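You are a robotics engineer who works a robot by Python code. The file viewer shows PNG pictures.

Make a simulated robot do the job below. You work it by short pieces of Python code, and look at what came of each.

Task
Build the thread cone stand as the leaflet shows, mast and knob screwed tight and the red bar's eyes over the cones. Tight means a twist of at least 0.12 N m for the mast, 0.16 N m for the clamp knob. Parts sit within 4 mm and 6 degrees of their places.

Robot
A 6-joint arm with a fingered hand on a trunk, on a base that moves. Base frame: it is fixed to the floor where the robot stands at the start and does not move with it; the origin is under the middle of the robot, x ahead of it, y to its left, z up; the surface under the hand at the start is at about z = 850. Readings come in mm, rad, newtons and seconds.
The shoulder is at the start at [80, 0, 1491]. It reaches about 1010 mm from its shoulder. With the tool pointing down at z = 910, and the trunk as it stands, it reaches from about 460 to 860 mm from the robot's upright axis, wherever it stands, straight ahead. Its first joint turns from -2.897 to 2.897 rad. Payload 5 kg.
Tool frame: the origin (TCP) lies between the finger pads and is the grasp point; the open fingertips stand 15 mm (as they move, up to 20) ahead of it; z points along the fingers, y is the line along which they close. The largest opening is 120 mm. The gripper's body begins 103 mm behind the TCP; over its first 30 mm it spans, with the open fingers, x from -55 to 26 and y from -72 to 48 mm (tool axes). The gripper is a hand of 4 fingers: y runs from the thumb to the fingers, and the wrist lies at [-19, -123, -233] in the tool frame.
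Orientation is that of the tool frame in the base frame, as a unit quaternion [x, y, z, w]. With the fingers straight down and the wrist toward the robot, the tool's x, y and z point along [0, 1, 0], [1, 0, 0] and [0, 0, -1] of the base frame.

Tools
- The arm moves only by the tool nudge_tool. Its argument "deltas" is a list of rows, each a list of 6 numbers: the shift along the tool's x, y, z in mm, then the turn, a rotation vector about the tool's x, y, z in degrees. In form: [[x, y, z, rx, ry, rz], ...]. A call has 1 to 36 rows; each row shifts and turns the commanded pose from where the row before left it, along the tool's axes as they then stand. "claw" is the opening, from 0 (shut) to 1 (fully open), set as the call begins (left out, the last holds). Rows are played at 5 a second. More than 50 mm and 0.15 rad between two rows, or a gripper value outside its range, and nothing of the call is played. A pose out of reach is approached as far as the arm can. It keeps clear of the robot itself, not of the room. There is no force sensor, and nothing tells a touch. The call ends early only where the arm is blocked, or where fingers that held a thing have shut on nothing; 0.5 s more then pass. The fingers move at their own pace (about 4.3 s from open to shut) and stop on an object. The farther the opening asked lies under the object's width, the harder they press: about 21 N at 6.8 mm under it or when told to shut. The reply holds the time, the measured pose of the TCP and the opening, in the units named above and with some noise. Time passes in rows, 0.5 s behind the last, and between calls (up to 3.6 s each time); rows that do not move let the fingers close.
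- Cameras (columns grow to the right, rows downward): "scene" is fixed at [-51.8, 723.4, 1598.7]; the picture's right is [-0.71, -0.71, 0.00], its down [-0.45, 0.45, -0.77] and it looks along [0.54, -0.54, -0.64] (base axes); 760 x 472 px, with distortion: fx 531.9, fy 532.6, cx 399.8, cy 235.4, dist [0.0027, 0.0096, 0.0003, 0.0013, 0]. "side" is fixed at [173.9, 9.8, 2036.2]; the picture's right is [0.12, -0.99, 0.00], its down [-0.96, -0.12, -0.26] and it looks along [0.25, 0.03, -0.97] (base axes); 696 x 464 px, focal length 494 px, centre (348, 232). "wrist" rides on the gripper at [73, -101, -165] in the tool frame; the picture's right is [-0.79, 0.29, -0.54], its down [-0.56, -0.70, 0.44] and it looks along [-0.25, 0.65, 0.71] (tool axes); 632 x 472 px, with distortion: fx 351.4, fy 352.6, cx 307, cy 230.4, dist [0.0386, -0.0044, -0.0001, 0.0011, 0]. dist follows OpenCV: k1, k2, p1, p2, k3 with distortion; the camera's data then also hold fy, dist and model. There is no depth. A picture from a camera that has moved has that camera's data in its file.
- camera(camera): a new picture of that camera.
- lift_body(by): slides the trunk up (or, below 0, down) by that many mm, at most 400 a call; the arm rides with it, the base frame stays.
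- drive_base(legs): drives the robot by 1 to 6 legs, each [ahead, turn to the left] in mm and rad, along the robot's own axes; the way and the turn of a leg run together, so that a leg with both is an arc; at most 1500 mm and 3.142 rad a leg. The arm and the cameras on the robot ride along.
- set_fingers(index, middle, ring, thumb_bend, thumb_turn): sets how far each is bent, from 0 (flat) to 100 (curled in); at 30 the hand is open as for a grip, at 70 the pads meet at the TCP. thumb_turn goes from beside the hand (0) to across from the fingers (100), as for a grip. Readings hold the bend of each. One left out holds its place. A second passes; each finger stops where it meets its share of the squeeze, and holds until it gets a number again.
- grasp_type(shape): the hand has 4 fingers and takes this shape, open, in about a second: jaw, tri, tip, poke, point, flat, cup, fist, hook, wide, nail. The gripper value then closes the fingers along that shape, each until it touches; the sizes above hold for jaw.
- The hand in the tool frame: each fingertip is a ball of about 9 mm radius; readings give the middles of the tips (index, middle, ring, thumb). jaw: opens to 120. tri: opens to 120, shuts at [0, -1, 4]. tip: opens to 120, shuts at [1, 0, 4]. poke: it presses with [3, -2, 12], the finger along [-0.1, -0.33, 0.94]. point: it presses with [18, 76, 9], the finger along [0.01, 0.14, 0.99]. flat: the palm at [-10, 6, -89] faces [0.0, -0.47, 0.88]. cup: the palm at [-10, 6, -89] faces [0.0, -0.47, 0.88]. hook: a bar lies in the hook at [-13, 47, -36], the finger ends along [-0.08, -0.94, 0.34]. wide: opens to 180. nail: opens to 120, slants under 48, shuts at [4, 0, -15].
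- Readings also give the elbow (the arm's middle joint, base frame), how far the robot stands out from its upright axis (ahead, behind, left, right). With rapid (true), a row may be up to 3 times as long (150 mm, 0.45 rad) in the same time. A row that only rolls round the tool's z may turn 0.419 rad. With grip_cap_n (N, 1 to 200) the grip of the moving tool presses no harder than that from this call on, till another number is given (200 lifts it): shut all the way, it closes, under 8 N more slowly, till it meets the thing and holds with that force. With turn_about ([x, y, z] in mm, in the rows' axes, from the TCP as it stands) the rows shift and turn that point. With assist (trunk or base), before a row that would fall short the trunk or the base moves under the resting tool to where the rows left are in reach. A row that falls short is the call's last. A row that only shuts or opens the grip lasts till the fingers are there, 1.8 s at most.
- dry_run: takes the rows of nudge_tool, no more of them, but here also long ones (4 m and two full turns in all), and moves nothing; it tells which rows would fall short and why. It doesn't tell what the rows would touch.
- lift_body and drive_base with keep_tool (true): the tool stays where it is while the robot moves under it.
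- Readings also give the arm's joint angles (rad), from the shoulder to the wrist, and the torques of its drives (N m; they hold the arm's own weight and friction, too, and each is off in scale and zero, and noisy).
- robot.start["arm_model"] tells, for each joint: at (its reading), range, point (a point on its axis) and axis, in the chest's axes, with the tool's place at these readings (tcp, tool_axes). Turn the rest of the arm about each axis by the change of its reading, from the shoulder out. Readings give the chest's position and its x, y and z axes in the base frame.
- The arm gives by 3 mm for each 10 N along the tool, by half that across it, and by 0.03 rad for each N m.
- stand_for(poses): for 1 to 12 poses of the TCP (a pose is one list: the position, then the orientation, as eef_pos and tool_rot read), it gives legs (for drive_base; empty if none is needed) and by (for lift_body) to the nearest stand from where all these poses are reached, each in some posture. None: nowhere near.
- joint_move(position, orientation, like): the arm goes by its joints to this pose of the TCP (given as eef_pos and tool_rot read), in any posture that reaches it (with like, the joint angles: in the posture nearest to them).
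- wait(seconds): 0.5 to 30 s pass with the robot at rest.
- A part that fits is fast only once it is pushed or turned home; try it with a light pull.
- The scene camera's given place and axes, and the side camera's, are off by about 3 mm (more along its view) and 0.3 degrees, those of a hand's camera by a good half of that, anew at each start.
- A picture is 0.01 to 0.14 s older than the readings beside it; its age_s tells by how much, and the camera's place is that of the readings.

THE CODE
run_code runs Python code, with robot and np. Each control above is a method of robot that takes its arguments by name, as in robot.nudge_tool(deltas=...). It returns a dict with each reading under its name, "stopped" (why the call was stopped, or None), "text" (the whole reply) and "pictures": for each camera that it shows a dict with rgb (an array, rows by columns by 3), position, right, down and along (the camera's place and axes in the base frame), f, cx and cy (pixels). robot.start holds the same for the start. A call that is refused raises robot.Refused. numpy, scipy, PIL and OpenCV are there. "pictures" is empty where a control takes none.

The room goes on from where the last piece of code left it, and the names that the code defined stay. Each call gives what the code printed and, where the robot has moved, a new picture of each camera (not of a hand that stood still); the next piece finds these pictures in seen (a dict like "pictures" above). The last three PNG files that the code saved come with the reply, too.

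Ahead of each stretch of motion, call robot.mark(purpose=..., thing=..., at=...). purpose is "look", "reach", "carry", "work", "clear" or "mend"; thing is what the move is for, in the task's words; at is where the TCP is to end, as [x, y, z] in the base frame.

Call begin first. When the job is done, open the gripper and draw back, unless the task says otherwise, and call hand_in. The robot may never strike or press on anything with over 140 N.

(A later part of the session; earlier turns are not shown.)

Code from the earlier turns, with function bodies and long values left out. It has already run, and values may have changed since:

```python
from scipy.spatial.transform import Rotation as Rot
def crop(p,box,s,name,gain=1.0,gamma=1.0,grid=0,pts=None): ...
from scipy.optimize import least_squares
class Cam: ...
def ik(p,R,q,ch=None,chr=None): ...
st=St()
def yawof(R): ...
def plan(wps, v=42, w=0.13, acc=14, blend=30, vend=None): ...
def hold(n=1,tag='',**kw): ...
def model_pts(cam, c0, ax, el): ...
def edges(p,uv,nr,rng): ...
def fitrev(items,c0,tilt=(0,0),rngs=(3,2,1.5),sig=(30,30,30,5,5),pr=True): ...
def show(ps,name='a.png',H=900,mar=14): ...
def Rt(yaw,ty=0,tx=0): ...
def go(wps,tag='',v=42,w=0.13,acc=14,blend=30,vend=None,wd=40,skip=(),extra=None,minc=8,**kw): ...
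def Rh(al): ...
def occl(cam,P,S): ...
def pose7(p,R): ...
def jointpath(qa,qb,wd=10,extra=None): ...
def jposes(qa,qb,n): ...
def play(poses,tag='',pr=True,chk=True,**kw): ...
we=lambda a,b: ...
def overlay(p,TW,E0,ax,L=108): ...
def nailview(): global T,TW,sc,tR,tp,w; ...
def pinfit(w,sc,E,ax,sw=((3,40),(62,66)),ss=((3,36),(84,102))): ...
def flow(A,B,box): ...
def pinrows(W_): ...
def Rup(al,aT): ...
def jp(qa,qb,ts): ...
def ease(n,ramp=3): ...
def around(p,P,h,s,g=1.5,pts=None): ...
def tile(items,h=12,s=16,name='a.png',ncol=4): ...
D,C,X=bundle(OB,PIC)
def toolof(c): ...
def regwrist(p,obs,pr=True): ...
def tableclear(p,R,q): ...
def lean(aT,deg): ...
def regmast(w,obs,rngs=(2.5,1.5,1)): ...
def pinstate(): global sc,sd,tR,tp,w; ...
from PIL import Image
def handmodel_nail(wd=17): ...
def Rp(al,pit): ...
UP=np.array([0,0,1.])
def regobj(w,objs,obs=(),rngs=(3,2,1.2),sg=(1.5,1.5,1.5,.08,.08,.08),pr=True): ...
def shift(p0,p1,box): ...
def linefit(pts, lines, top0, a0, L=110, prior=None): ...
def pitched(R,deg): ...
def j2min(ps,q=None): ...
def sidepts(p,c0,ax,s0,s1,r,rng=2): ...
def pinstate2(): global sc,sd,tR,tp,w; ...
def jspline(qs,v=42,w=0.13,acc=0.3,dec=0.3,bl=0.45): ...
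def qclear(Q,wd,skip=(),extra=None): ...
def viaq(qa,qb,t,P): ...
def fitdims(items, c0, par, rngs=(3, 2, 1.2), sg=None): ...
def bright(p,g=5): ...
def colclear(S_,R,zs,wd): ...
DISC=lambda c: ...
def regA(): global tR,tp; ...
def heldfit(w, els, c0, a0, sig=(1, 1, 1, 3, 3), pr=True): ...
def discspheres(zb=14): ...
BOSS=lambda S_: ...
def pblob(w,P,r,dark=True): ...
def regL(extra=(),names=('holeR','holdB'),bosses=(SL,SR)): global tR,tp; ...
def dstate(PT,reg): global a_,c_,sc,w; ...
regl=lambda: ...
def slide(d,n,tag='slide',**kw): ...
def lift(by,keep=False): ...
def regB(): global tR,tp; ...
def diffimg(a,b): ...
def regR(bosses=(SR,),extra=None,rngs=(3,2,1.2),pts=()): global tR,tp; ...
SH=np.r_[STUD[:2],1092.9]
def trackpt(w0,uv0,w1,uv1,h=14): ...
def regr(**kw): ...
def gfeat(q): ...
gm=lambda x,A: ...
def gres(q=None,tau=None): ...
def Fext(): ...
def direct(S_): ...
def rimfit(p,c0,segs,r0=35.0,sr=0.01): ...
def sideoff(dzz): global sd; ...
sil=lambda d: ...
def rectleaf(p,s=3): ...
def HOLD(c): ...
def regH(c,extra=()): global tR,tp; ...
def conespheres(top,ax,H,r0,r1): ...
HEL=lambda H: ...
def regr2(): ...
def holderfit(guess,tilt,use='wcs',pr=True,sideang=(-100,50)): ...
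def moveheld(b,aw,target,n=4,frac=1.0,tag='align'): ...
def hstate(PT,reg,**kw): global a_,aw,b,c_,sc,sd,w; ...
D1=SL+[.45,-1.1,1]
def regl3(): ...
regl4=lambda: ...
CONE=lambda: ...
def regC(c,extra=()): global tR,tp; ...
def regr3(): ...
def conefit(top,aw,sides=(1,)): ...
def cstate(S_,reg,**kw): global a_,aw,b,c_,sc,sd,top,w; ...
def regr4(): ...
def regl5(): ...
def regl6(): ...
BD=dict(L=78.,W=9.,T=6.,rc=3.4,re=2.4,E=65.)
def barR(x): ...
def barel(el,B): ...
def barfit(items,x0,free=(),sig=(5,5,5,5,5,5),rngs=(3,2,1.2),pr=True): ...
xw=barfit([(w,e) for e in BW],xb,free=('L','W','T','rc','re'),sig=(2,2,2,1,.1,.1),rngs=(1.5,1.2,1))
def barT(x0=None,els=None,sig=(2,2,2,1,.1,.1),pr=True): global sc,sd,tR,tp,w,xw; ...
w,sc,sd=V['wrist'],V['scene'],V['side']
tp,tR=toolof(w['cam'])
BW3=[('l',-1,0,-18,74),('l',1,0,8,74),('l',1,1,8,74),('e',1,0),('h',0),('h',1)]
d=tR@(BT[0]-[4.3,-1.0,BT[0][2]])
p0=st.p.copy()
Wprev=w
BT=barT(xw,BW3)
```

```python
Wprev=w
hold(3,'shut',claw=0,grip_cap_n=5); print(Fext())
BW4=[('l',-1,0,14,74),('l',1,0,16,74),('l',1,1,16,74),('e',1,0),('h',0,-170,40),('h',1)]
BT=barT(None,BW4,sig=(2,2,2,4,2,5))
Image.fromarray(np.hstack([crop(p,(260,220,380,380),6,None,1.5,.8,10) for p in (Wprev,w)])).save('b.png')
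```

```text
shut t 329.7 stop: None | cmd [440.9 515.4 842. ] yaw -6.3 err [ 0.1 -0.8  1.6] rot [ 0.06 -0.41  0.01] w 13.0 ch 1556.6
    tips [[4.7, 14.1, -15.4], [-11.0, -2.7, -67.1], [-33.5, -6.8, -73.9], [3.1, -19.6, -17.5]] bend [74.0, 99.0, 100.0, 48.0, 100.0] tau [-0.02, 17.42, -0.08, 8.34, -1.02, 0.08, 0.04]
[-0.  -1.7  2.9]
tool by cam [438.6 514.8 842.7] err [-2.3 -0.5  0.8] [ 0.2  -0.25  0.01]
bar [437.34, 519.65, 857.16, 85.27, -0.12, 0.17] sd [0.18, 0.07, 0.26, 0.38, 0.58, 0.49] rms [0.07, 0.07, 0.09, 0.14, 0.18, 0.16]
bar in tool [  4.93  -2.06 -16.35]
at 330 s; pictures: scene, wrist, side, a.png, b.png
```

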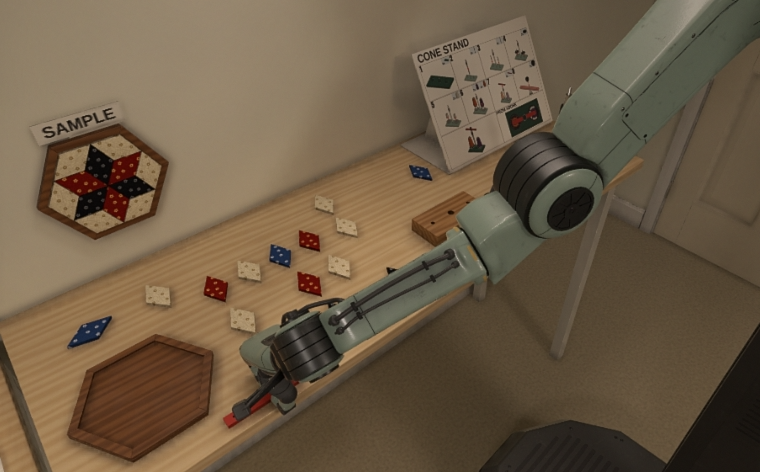

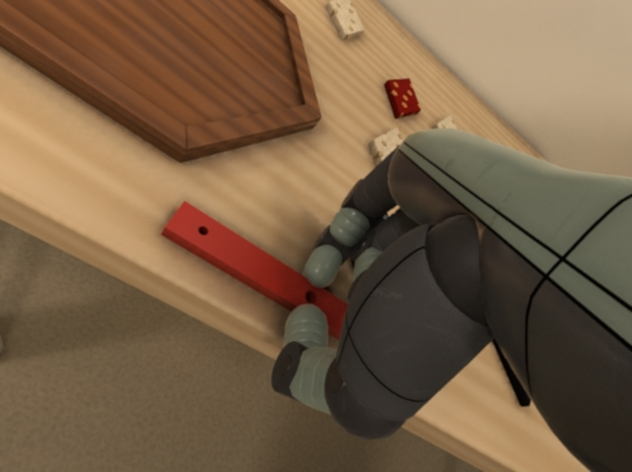

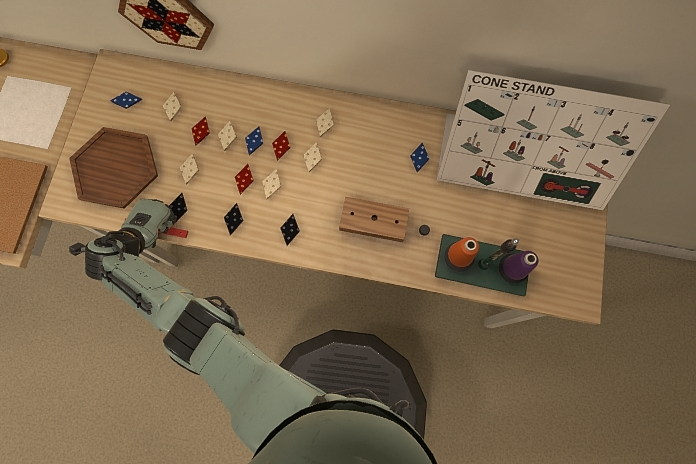

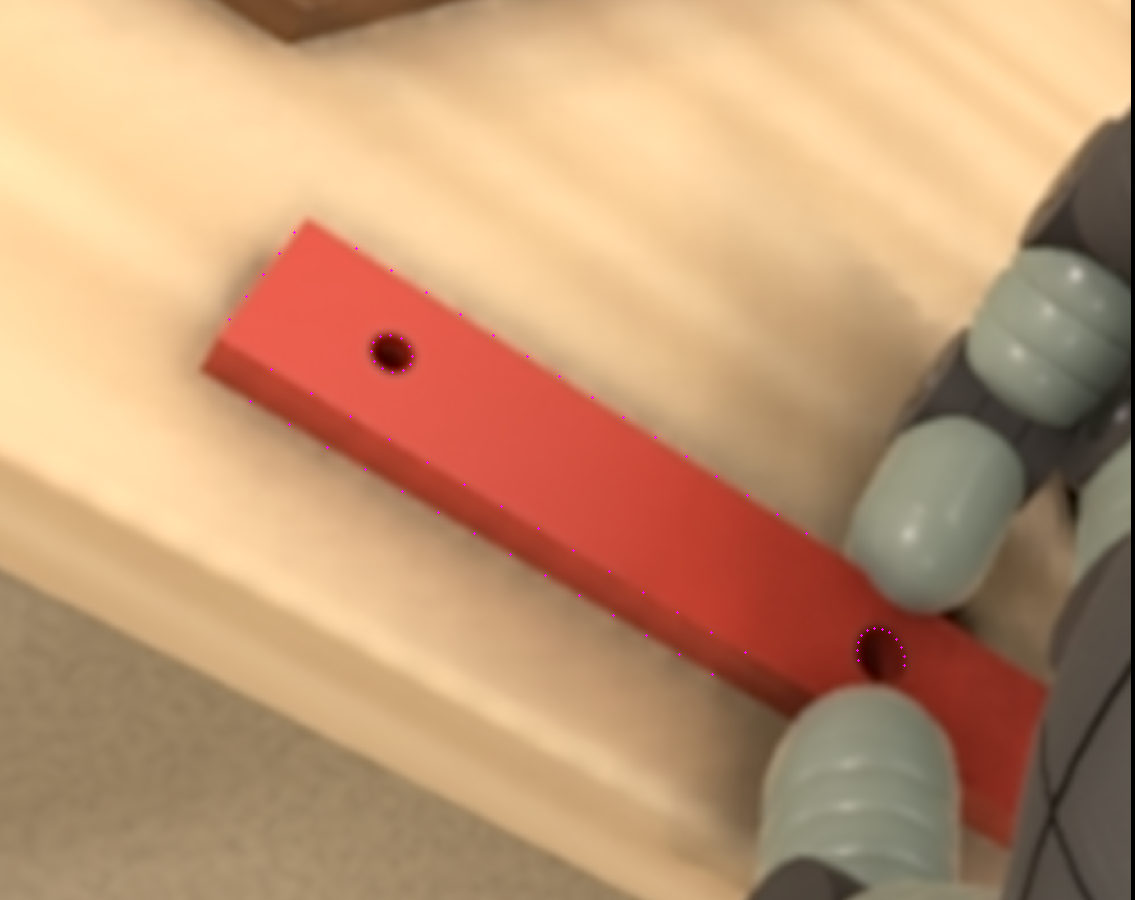

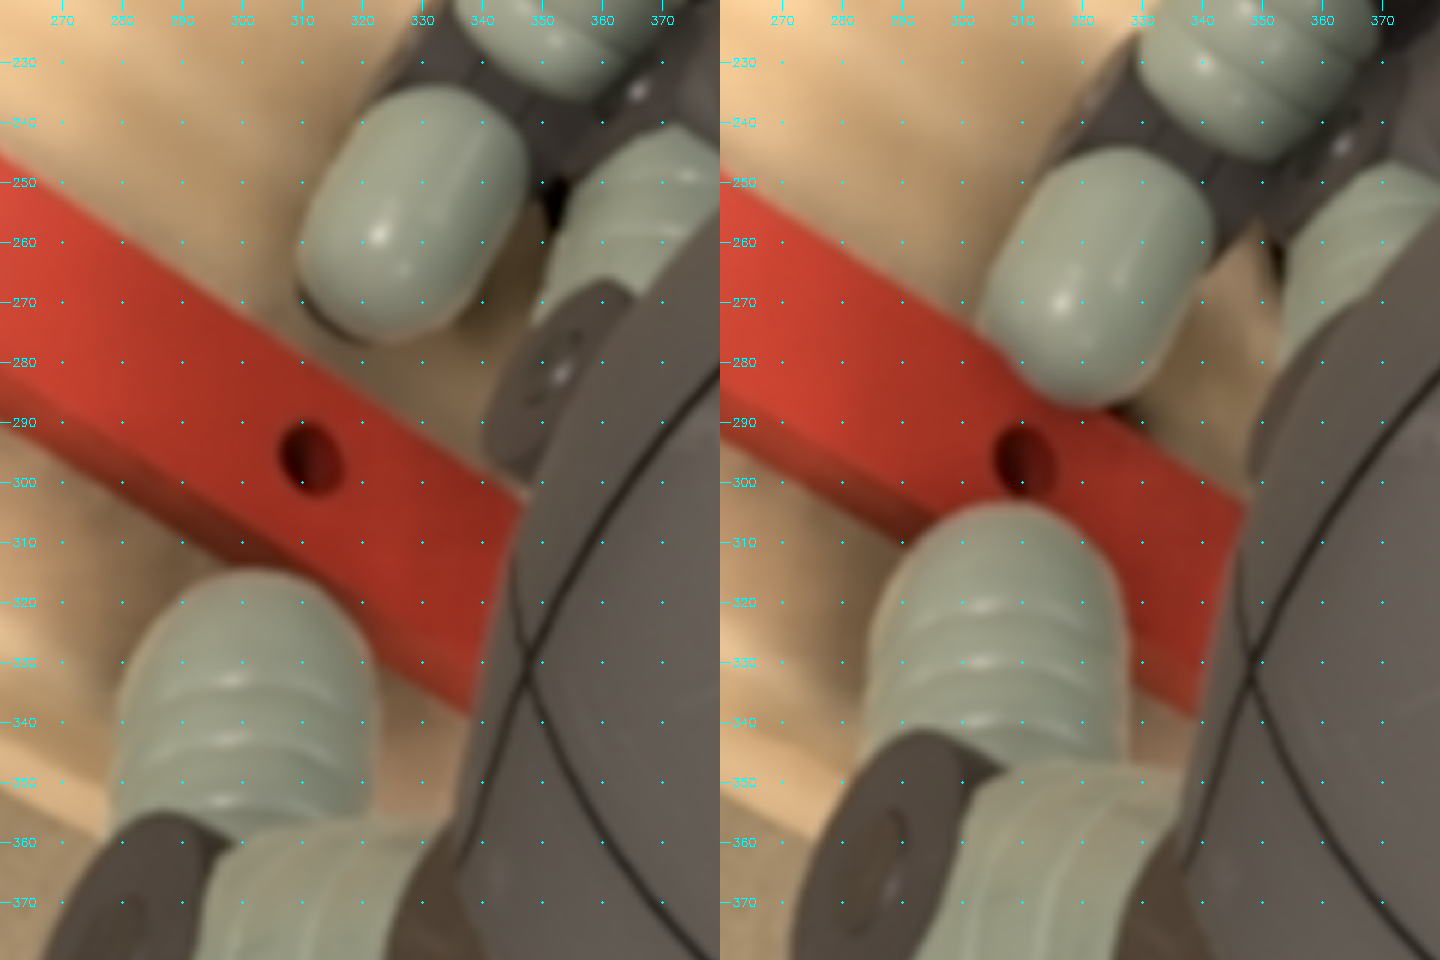

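```python
robot.mark(purpose='carry',thing='red bar',at=[float(SH[0]),float(SH[1]-5),1084.0])
Wprev=w; p0=st.p.copy()
play([(p0+[0,0,4],st.R),(p0+[0,0,11],st.R)],'lift'); print(Fext())
BT=barT(None,BW4,sig=(2,2,2,5,5,10))
Image.fromarray(np.hstack([crop(p,(260,220,380,380),6,None,1.5,.8,10) for p in (Wprev,w)])).save('b.png')
```

```text
lift t 330.6 stop: None | cmd [440.9 515.4 853. ] yaw -6.3 err [-0.3 -2.2  1.2] rot [ 0.07 -0.25  0.01] w 12.6 ch 1556.6
    tips [[4.7, 14.1, -15.4], [-11.0, -2.9, -68.6], [-33.0, -5.6, -75.3], [3.1, -19.6, -17.5]] bend [74.0, 100.0, 100.0, 48.0, 100.0] tau [0.42, 18.77, -0.11, 9.05, -1.7, 0.1, 0.16]
[-1.1 -1.3  0.5]
tool by cam [439.2 512.4 854. ] err [-1.7 -3.   1. ] [-0.03 -0.13  0.01]
bar [437.79, 517.39, 867.82, 85.28, 0.69, 1.2] sd [0.2, 0.07, 0.26, 0.42, 0.64, 0.58] rms [0.07, 0.06, 0.2, 0.18, 0.17, 0.2]
bar in tool [  5.05  -2.21 -15.79]
at 331 s; pictures: scene, wrist, side, a.png, b.png
```

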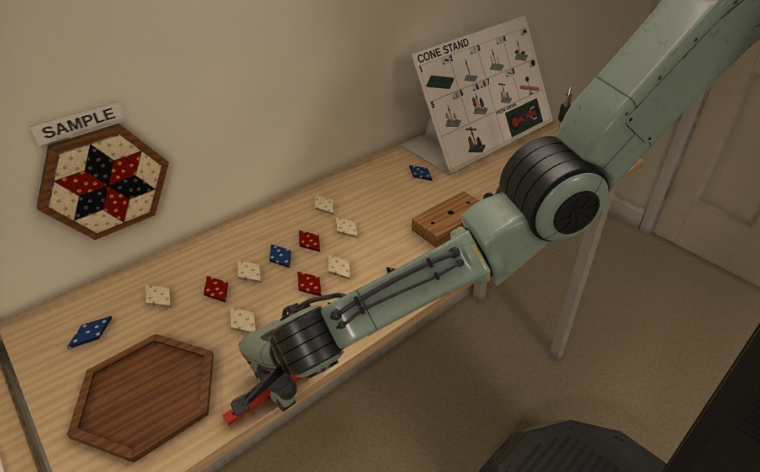

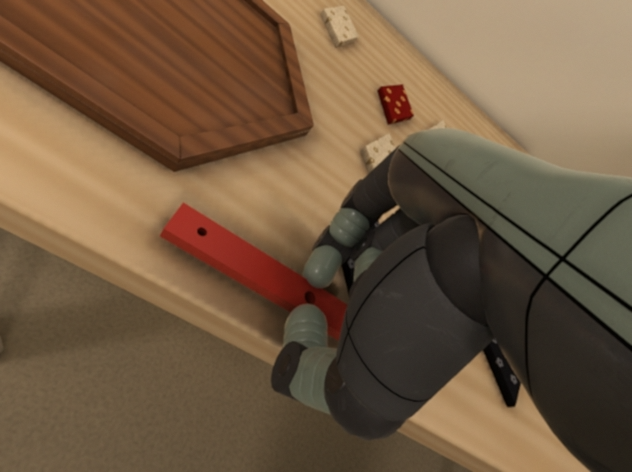

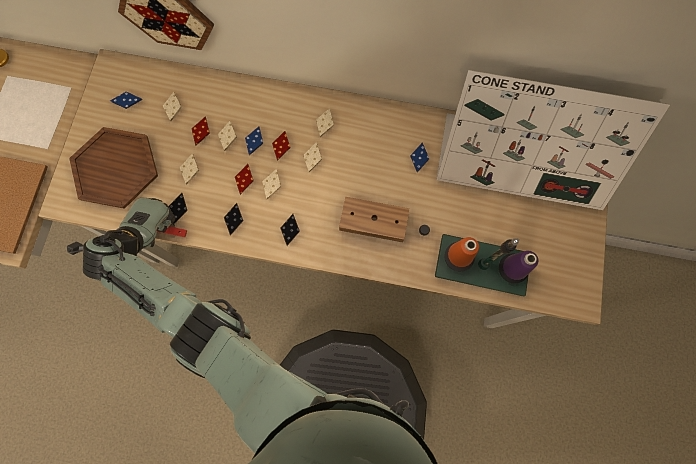

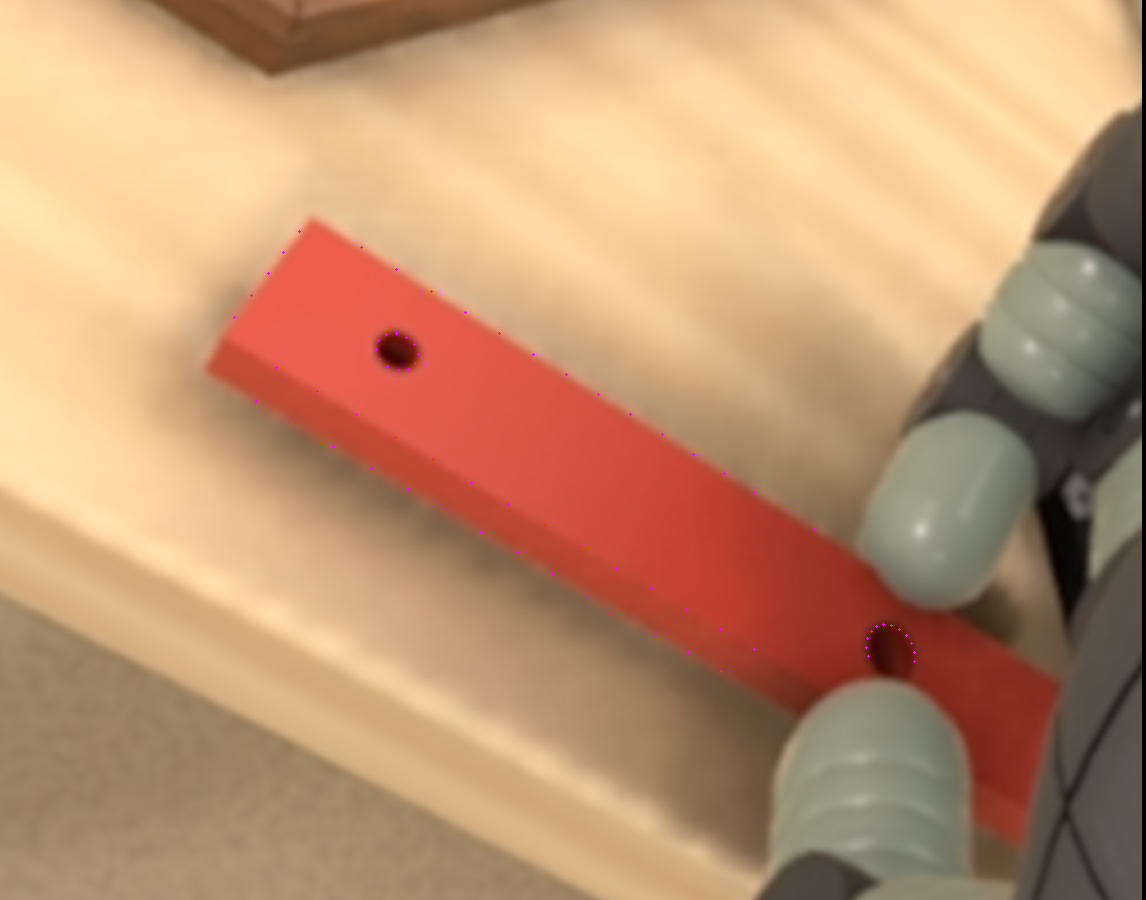

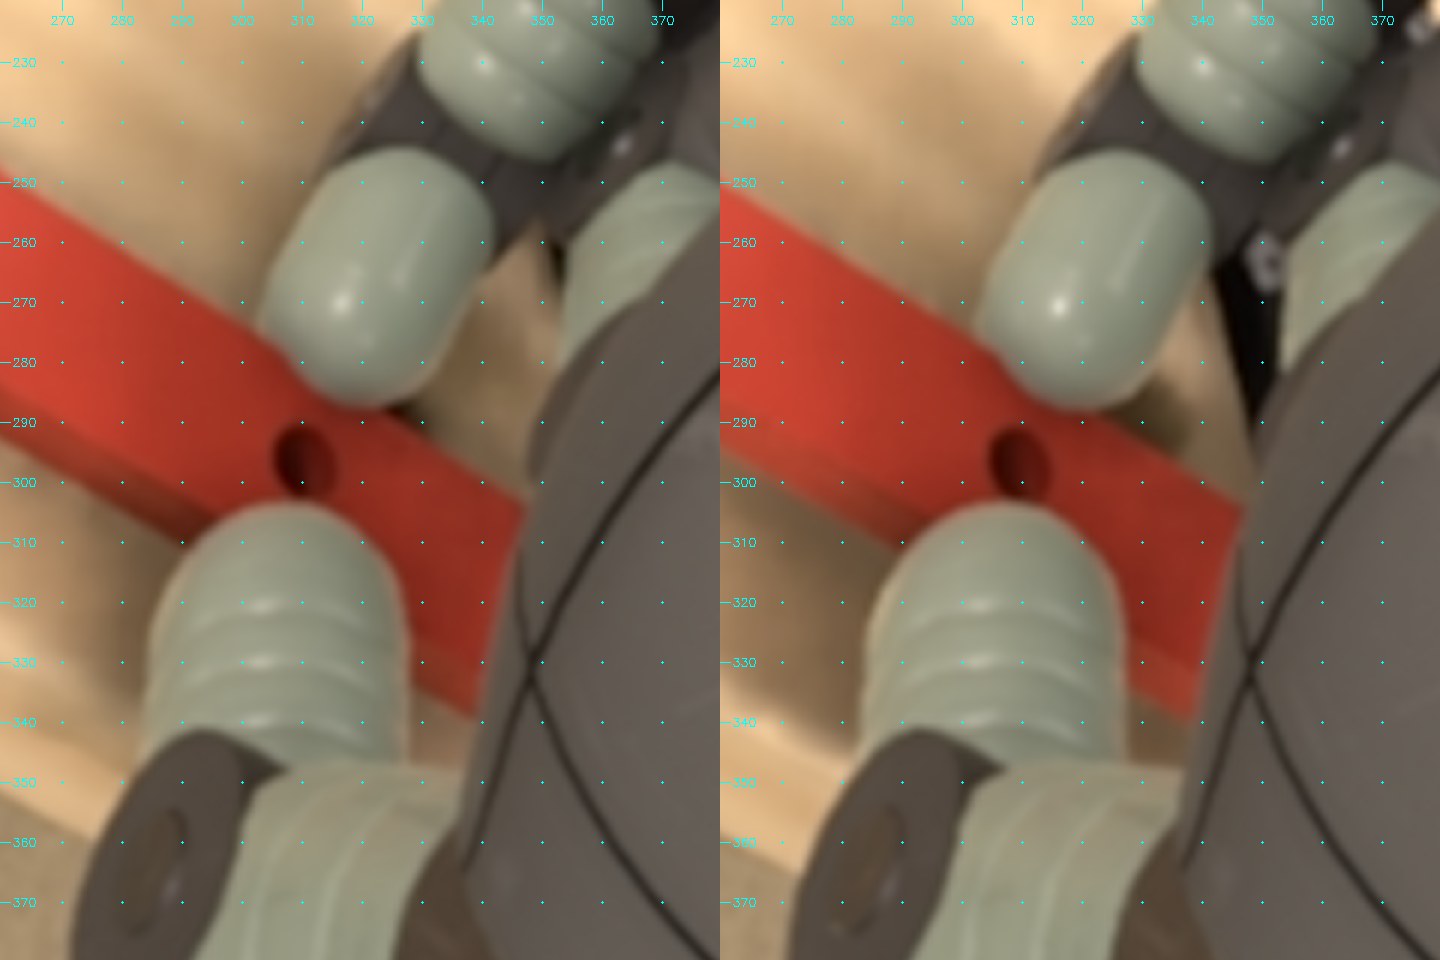

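```python
ST=np.array([444.5,-290.1,1109.6]); SH2=np.array([444.5,-290.1,1092.3]); BYAW=85.0
Rbar=Rot.from_euler('Z',BYAW,degrees=True).as_matrix()
Rtool=Rt(yawof(st.R)+BYAW-xw[3]); 
exB=np.array([np.r_[BT[0]+BT[1]@np.array([s,y,-4]),5] for s in np.arange(-76,77,8) for y in(-4,4)])
hov=ST+[0,0,20+7.7]-Rtool@BT[0]+[2,1.5,1.5]; p0=st.p.copy(); print(hov,yawof(Rtool))
wp=[(p0+[8,-5,45],None,25),((530,270,1020),Rtool,120),((530,-60,1135),Rtool,100),(hov+[6,22,16],Rtool,16),(hov,Rtool)]
ps=plan(wp,v=38,acc=6,vend=6); q=st.q; j2=[]
for p,R in ps: q,e=ik(p,R,q); j2.append(q[1])
print(len(ps),np.round(j2,2)); assert min(j2)>-0.22
go(wp,'bar to stud',wd=18,extra=exB,v=38,acc=6,vend=6); print(Fext())
BT=barT(None,BW4,sig=(2,2,2,5,5,10))
Image.fromarray(np.hstack([around(sc,ST,45,8),around(sd,ST,45,8)])).save('b.png')
```

```text
[ 448.11706507 -293.86797036 1123.01250198] -6.614379625804787
31 [ 0.57  0.55  0.52  0.48  0.42  0.36  0.3   0.25  0.21  0.17  0.13  0.1   0.07  0.05  0.02  0.01 -0.   -0.    0.01  0.02  0.03  0.05  0.06  0.07  0.09  0.11  0.14  0.16  0.16  0.16  0.16]
clearance {'ikerr': 0.0, 'mast': 16.9, 'jm': 0.2} 31 rows
bar to stud t 337.3 stop: None | cmd [ 448.1 -293.9 1123. ] yaw -6.6 err [-3.8 -0.3 -0.1] rot [ 0.09  0.24 -0.03] w 12.6 ch 1556.6
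    tips [[4.7, 14.1, -15.4], [-11.0, -2.9, -68.6], [-33.0, -5.6, -75.3], [3.1, -19.6, -17.5]] bend [74.0, 100.0, 100.0, 48.0, 100.0] tau [0.23, 11.34, -0.18, 8.89, 0.92, 0.86, 0.09]
[-1.   0.6  1.9]
tool by cam [ 443.8 -293.8 1123.4] err [-4.3  0.   0.4] [ 0.05  0.22 -0.1 ]
bar [442.61, -288.83, 1137.12, 84.62, 0.9, 0.5] sd [0.17, 0.07, 0.26, 0.37, 0.59, 0.46] rms [0.13, 0.05, 0.04, 0.08, 0.22, 0.13]
bar in tool [  5.05  -2.12 -15.66]
at 337 s; pictures: scene, wrist, side, a.png, b.png
```

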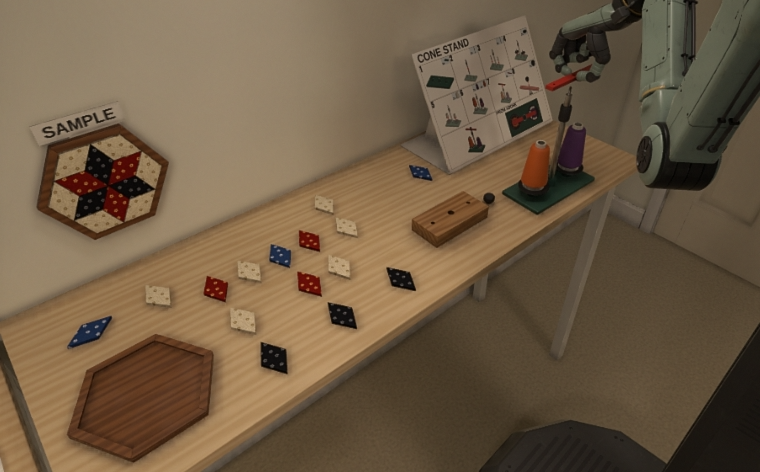

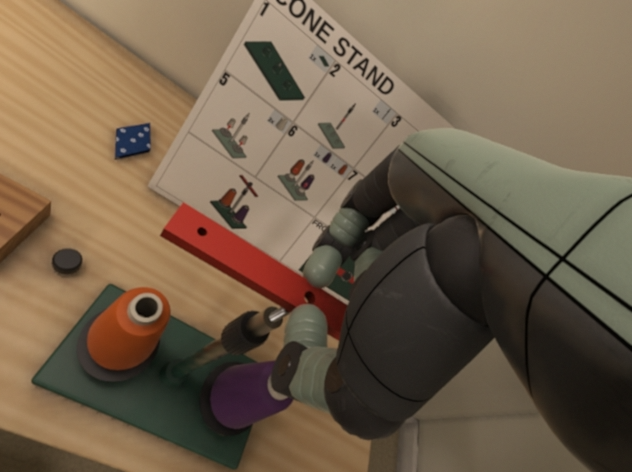

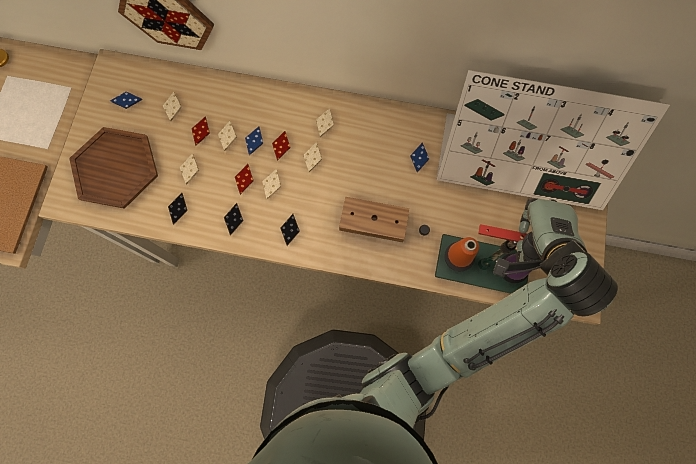

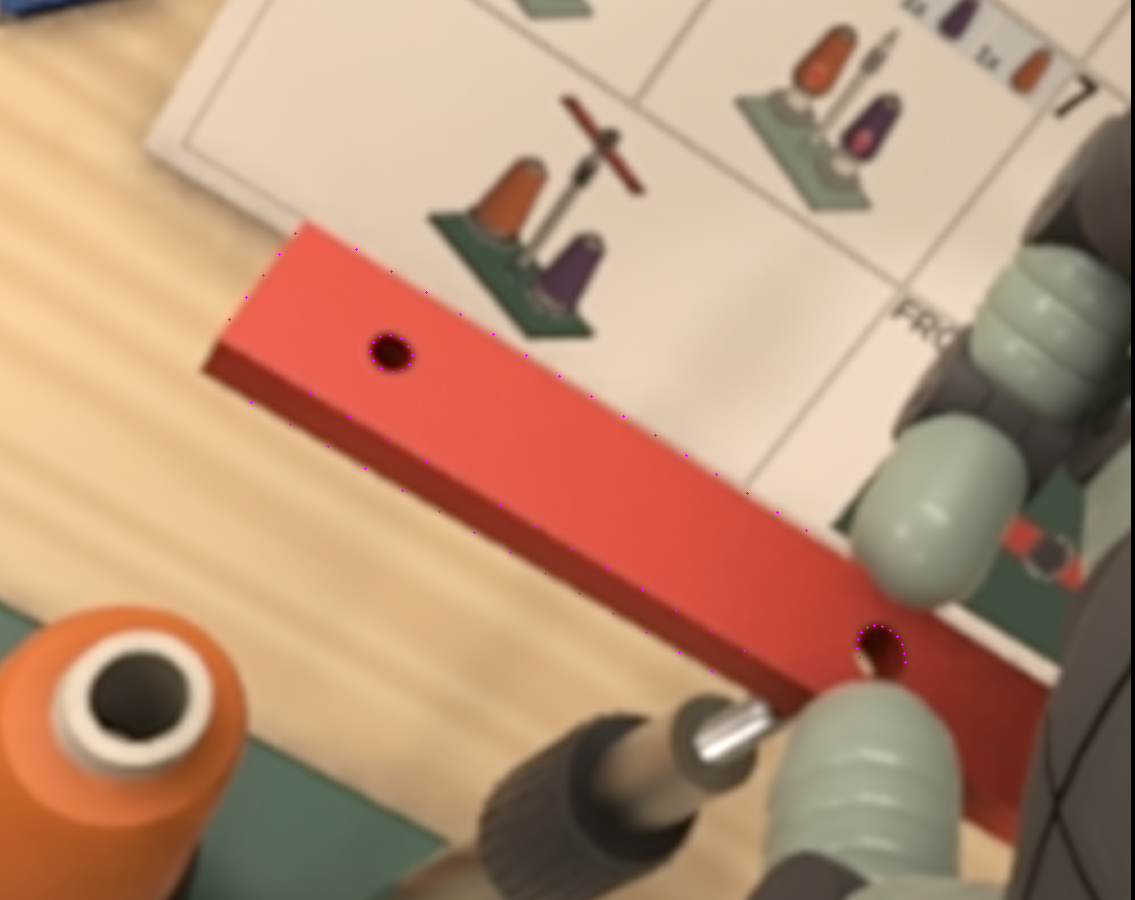

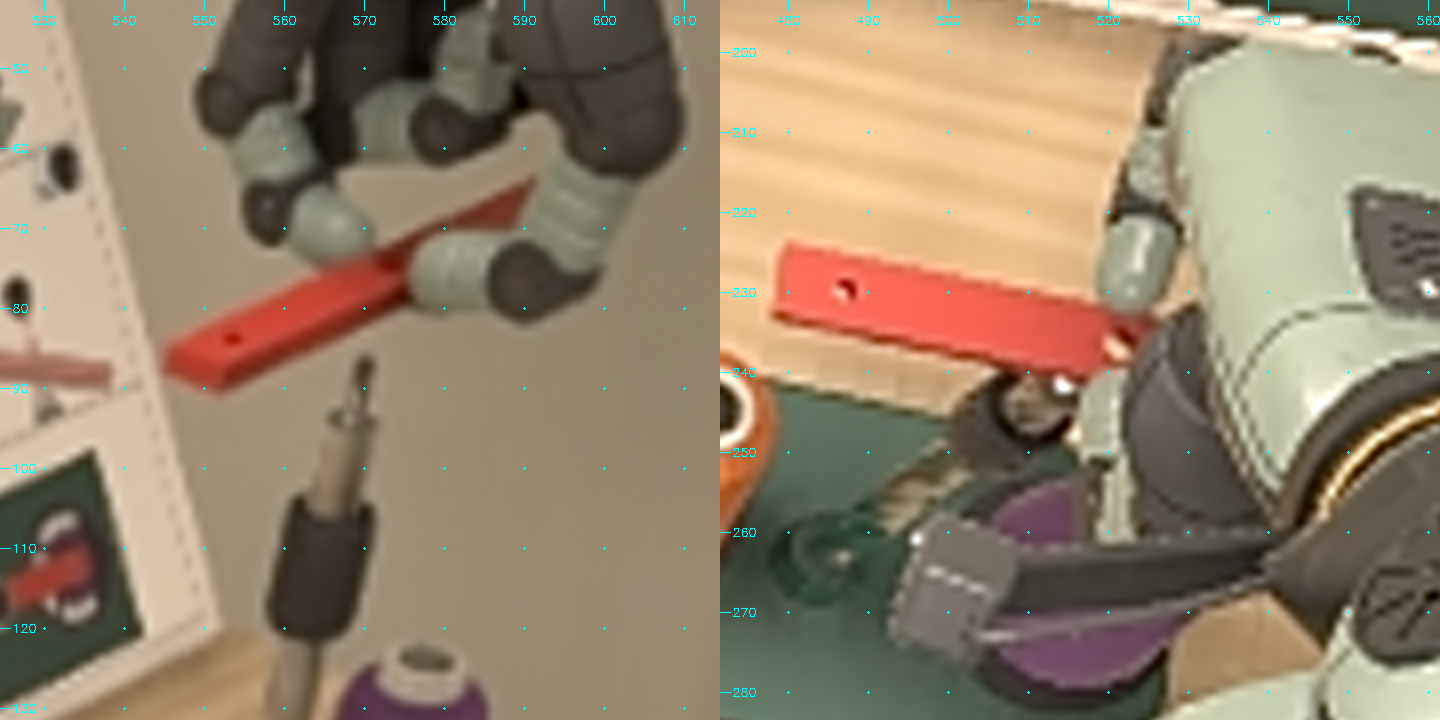

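```python
M0=np.r_[ST[:2],0]
OT=np.array([451.5,-225.8,1000.0])
def regS(pr=True,top=True):
    global tp,tR
    wb=bright(w,1.5)
    objs=[(M0,('s',1037,1062,12,12,(1,-1))),(M0,('c',1033,11.7,-60,60)),(M0,('s',1072,1088,7,7,(1,-1))),(OT,('c',-.7,7.8,-180,170)),(OT,('c',-100.4,29.1,-70,70)),(D1,('c',0,35.3,-70,70))]
    if top: objs+=[(SH2,('c',0,7,-140,130))]
    tp,tR=regobj(wb,objs,[],rngs=(3,2,1.2,1),pr=pr); w['cam']=wb['cam']; w['tool']=wb['tool']; w['ov']=wb['ov']
regS(); show([w],'b.png',900,10)
x0=np.r_[tp+tR@BT[0],Rot.from_matrix(tR@BT[1]).as_euler('ZYX',degrees=True)]; print('wrist only',x0[:3]-ST,x0[3:])
BSC=[('l',-1,0,15,74),('l',1,1,12,74),('e',1,1),('h',1)]; BSD=[('l',-1,0,12,74),('l',1,1,35,74),('e',1,1)]
xj=barfit([(w,e) for e in BW4]+[(sc,e) for e in BSC]+[(sd,e) for e in BSD]+[(sc,('l',-1,0,-70,-25)),(sc,('l',1,1,-55,-35))],x0,sig=(3,3,3,3,3,3),rngs=(1.5,1.2,1)); print('joint',xj[:3]-ST)
show([sc,sd],'a.png',500)
x=fitrev([(sc,('s',1037,1062,12,12,(1,-1))),(sc,('c',1033,11.7,-60,60)),(sc,('s',1072,1088,7,7,(1,-1)))],M0,(0,0),rngs=(1.2,1),sig=(1,1,1,.001,.001)); print(x[:3]-M0)
```

```text
reg [-0.41  0.47  0.52  0.01 -0.02 -0.07] rms [0.36, 0.29, 0.36, 0.49, 0.39, 0.64, 0.44]  tool-cmd [-4.2 -0.2 -2.4]
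wrist only [-2.00022074  1.25143552 26.70721677] [84.68125847  0.91839125  0.52300169]
bar [442.41, -288.85, 1136.53, 85.07, 0.36, 0.95] sd [0.16, 0.07, 0.22, 0.19, 0.26, 0.41] rms [0.13, 0.07, 0.12, 0.21, 0.41, 0.15, 0.09, 0.06, 0.1, 0.23, 0.19, 0.16, 0.25, 0.14, 0.15]
joint [-2.0946808   1.25348388 26.93175147]
fit [ 444.05 -290.52    0.26   -0.     -0.  ] sd [0.47 0.91 0.57 0.   0.  ] rms px [0.12, 0.2, 0.23]
[-0.45492968 -0.4176587   0.26396649]
at 337 s; pictures: b.png, a.png
```

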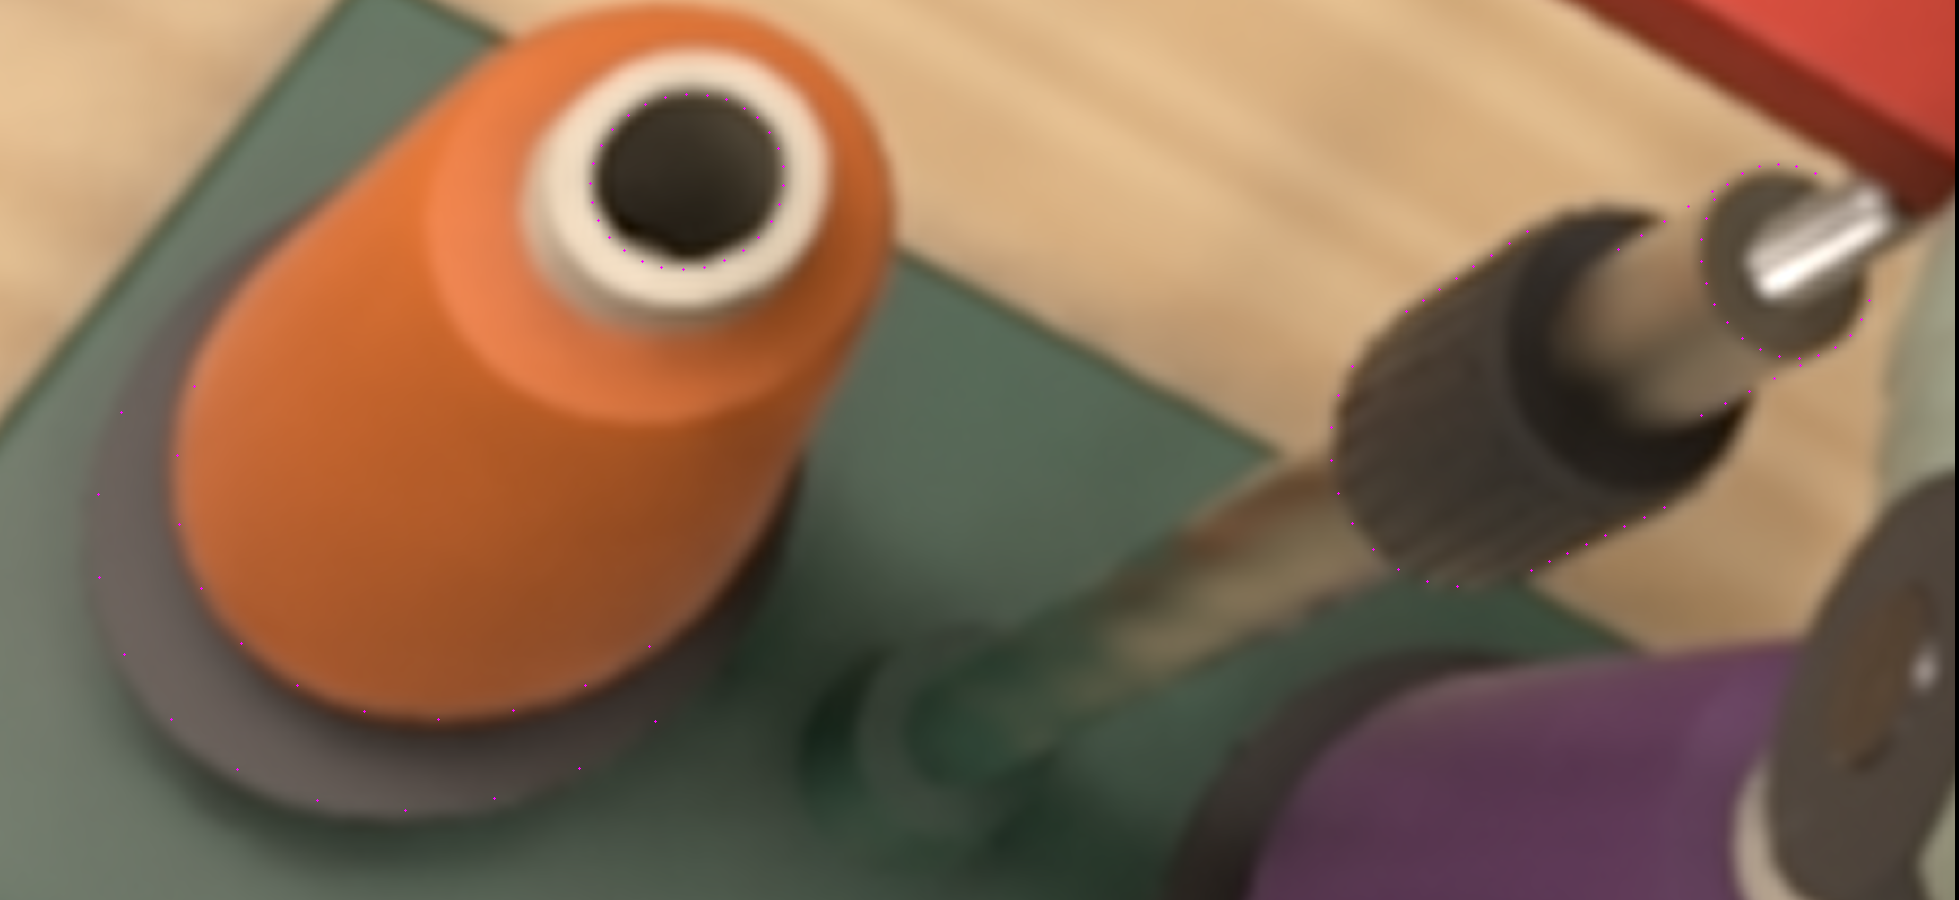

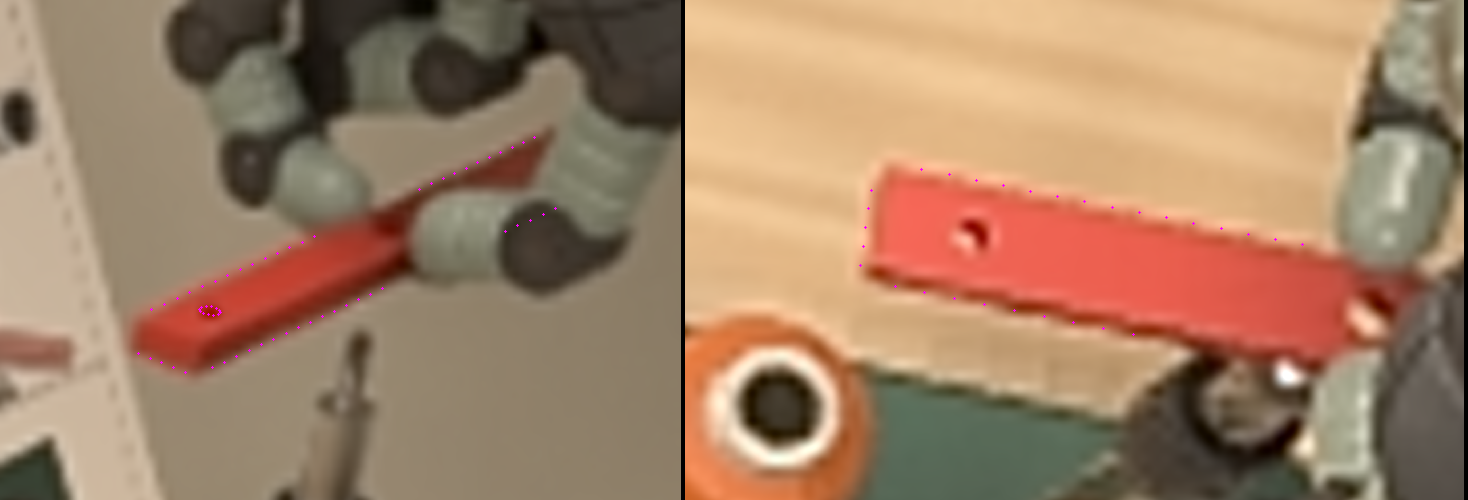

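```python
p0=st.p.copy(); d=np.array([1.9,-1.3,-16.3])
play([(p0+d*[min(1,t*1.5),min(1,t*1.5),t],st.R) for t in ease(3,2)],'align',pr=False); F0=Fext(); print(F0); tau0=st.tau.copy()
def bstate(top=True):
    global w,sc,sd,xj,BT
    BT=barT(None,BW4,sig=(1,1,1,3,3,5),pr=False); regS(top=top); show([w],'b.png',700,30)
    x0=np.r_[tp+tR@BT[0],Rot.from_matrix(tR@BT[1]).as_euler('ZYX',degrees=True)]; print('wrist only',(x0[:3]-ST).round(2),x0[3:].round(1))
    xj=barfit([(w,e) for e in BW4]+[(sc,e) for e in BSC]+[(sd,e) for e in BSD],x0,sig=(3,3,3,3,3,3),rngs=(1.5,1.2,1)); print('joint',(xj[:3]-ST).round(2))
    show([sc,sd],'a.png',500)
bstate(False)
```

```text
[-0.8  0.3  1.4]
tool by cam [ 446.7 -296.9 1106.1] err [-3.3 -1.7 -0.6] [ 0.17  0.3  -0.05]
bar in tool [  5.06  -2.03 -15.66]
reg [-1.47  0.11  1.22  0.03 -0.   -0.01] rms [0.27, 0.29, 0.56, 0.23, 0.37, 0.56]  tool-cmd [-2.5 -1.2 -4.2]
wrist only [ 1.63 -1.04  8.55] [84.9  0.6  0.4]
bar [446.05, -291.14, 1118.33, 85.84, -0.95, 0.9] sd [0.17, 0.08, 0.27, 0.2, 0.3, 0.45] rms [0.32, 0.1, 0.15, 0.4, 0.38, 0.19, 0.14, 0.2, 0.12, 0.1, 0.1, 0.15, 0.16]
joint [ 1.55 -1.04  8.73]
at 338 s; pictures: scene, wrist, side, b.png, a.png
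```

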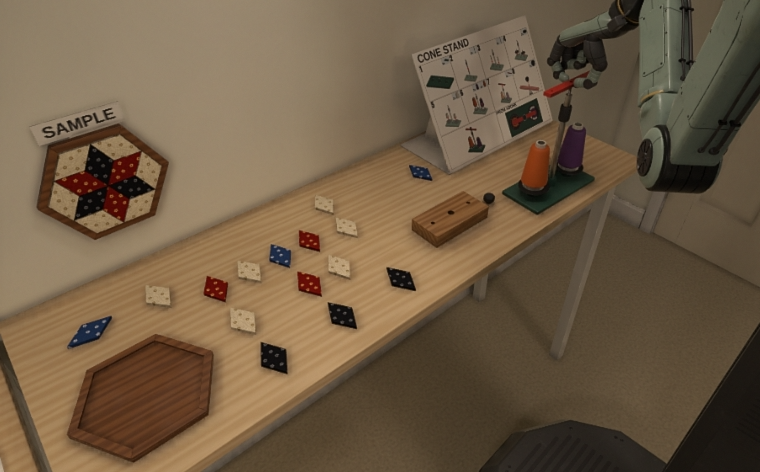

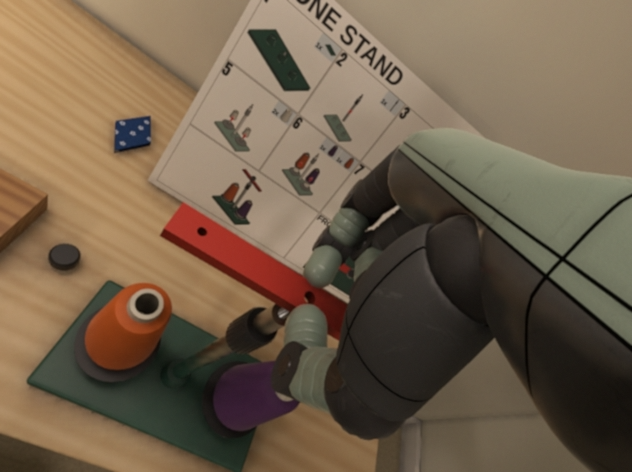

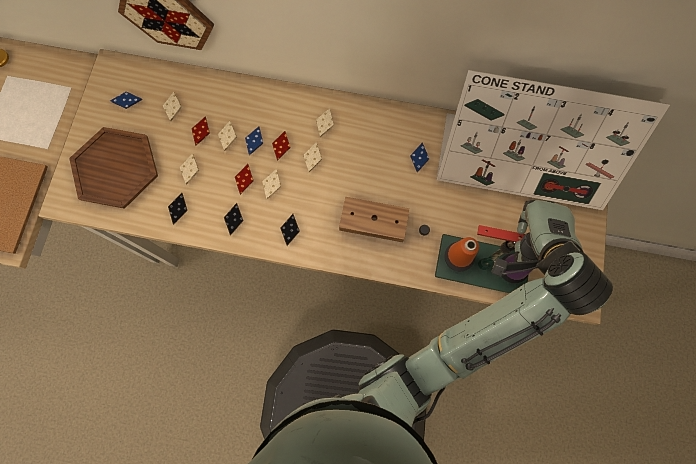

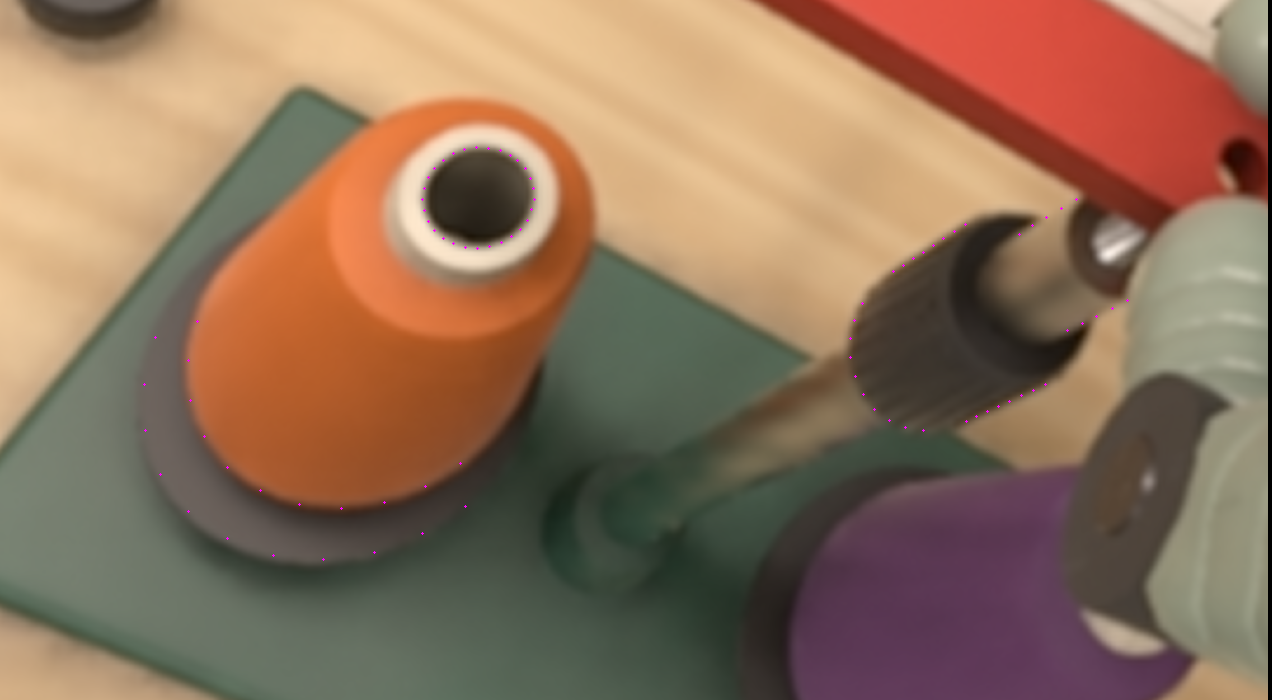

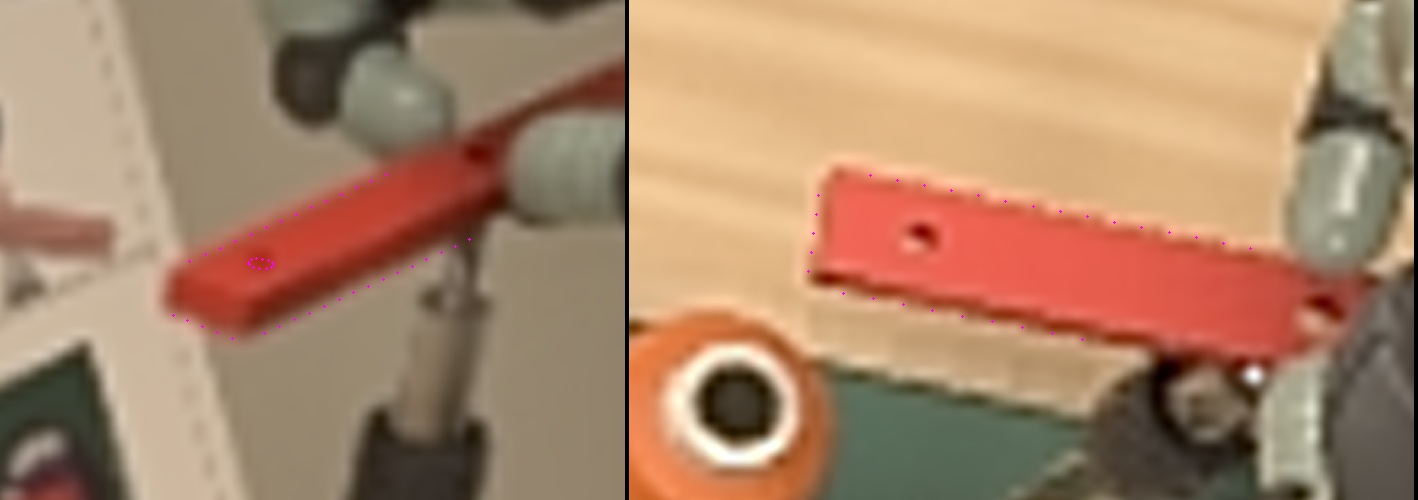

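```python
def jfit(statics,moving,x0,sig,rngs=(2,1.2,1),sg=(1.5,1.5,1.5,.08,.08,.08),pr=True,d0=None):
    # statics: (c0,el) seen by the wrist camera; moving: (pic, fn(cam,x)->(P,Q)); unknown: wrist camera offset (6) + x
    z=np.r_[np.zeros(6) if d0 is None else d0,x0].astype(float); zp=np.r_[np.zeros(6),x0]; S=np.r_[sg,sig]
    wb=bright(w,1.5)
    its=[(wb,(lambda c,x,c0=c0,el=el:model_pts(c,c0,UP,el))) for c0,el in statics]+list(moving)
    isw=lambda p:p['f']<400
    for rng in rngs:
        cw=Cam(w,D['wrist']+z[:6]); obs=[]
        for p,fn in its:
            c=cw if isw(p) else p['cam']; P,Q=fn(c,z[6:]); uv=c.proj(P); tg=c.proj(Q)-uv; tg/=np.linalg.norm(tg,axis=1)[:,None]; nr=np.c_[-tg[:,1],tg[:,0]]
            obs.append(edges(p,uv,nr,rng*(1.5 if isw(p) else .7))+(nr,))
        def f(z,sep=False):
            cw=Cam(w,D['wrist']+z[:6]); r=[]
            for (p,fn),(e,ww,nr) in zip(its,obs):
                c=cw if isw(p) else p['cam']; r.append(((c.proj(fn(c,z[6:])[0])-e)*nr).sum(1)*ww/(0.4 if isw(p) else 0.25))
            return r if sep else np.r_[np.concatenate(r),(z-zp)/S]
        s=least_squares(f,z,loss='soft_l1'); z=s.x
    cw=w['cam']=Cam(w,D['wrist']+z[:6]); w['tool']=toolof(cw)
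    for p in (w,sc,sd): p['ov']=[]
    for p,fn in its:
        q=w if isw(p) else p; q['ov'].append(q['cam'].proj(fn(q['cam'],z[6:])[0]))
    if pr: print('jfit d',z[:6].round(2),'x',z[6:].round(2).tolist(),'sd',np.sqrt(np.diag(np.linalg.inv(s.jac.T@s.jac)))[6:].round(2),'rms',[round(float(np.sqrt((r**2).mean())),1) for r in f(z,True)])
    return z[6:],w['tool']
def barfn(el):
    def fn(c,x): P,Q=barel(el,BD); R=barR(x); return P@R.T+x[:3],Q@R.T+x[:3]
    return fn
STAT=[(M0,('s',1037,1062,12,12,(1,-1))),(M0,('c',1033,11.7,-60,60)),(M0,('s',1072,1084,7,7,(1,-1))),(OT,('c',-.7,7.8,-180,170)),(OT,('c',-100.4,29.1,-70,70)),(SH2,('c',0,7,-60,70))]
def bstate(stat=None,relook=True):
    global w,sc,sd,xj,BT,tp,tR
    BT=barT(None,BW4,sig=(1,1,1,3,3,5),pr=False)
    xj,(tp,tR)=jfit(stat or STAT,[(w,barfn(e)) for e in BW4]+[(sc,barfn(e)) for e in BSC+[('l',-1,0,-70,-25)]]+[(sd,barfn(e)) for e in BSD],xw,(3,3,3,3,3,3),rngs=(3,2,1.2,1))
    print('offset',(xj[:3]-ST).round(2),'tool-cmd',(tp-st.p).round(1)); show([sc,sd],'a.png',500); show([w],'b.png',800,10)
bstate()
```

```text
tool by cam [ 446.7 -296.9 1106.1] err [-3.3 -1.7 -0.6] [ 0.17  0.3  -0.05]
bar in tool [  5.07  -2.03 -15.66]
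jfit d [-0.98 -0.12 -0.46  0.18 -0.03 -0.3 ] x [445.59, -290.73, 1120.32, 85.59, 0.09, 0.93] sd [0.2  0.14 0.24 0.2  0.22 0.42] rms [0.9, 0.9, 1.1, 0.4, 1.1, 0.8, 0.7, 0.2, 0.3, 0.8, 1.1, 0.3, 0.2, 0.5, 0.5, 0.7, 0.6, 0.6, 0.7, 1.1]
offset [ 1.09 -0.63 10.72] tool-cmd [-2.8 -0.8 -2.5]
at 338 s; pictures: a.png, b.png
```

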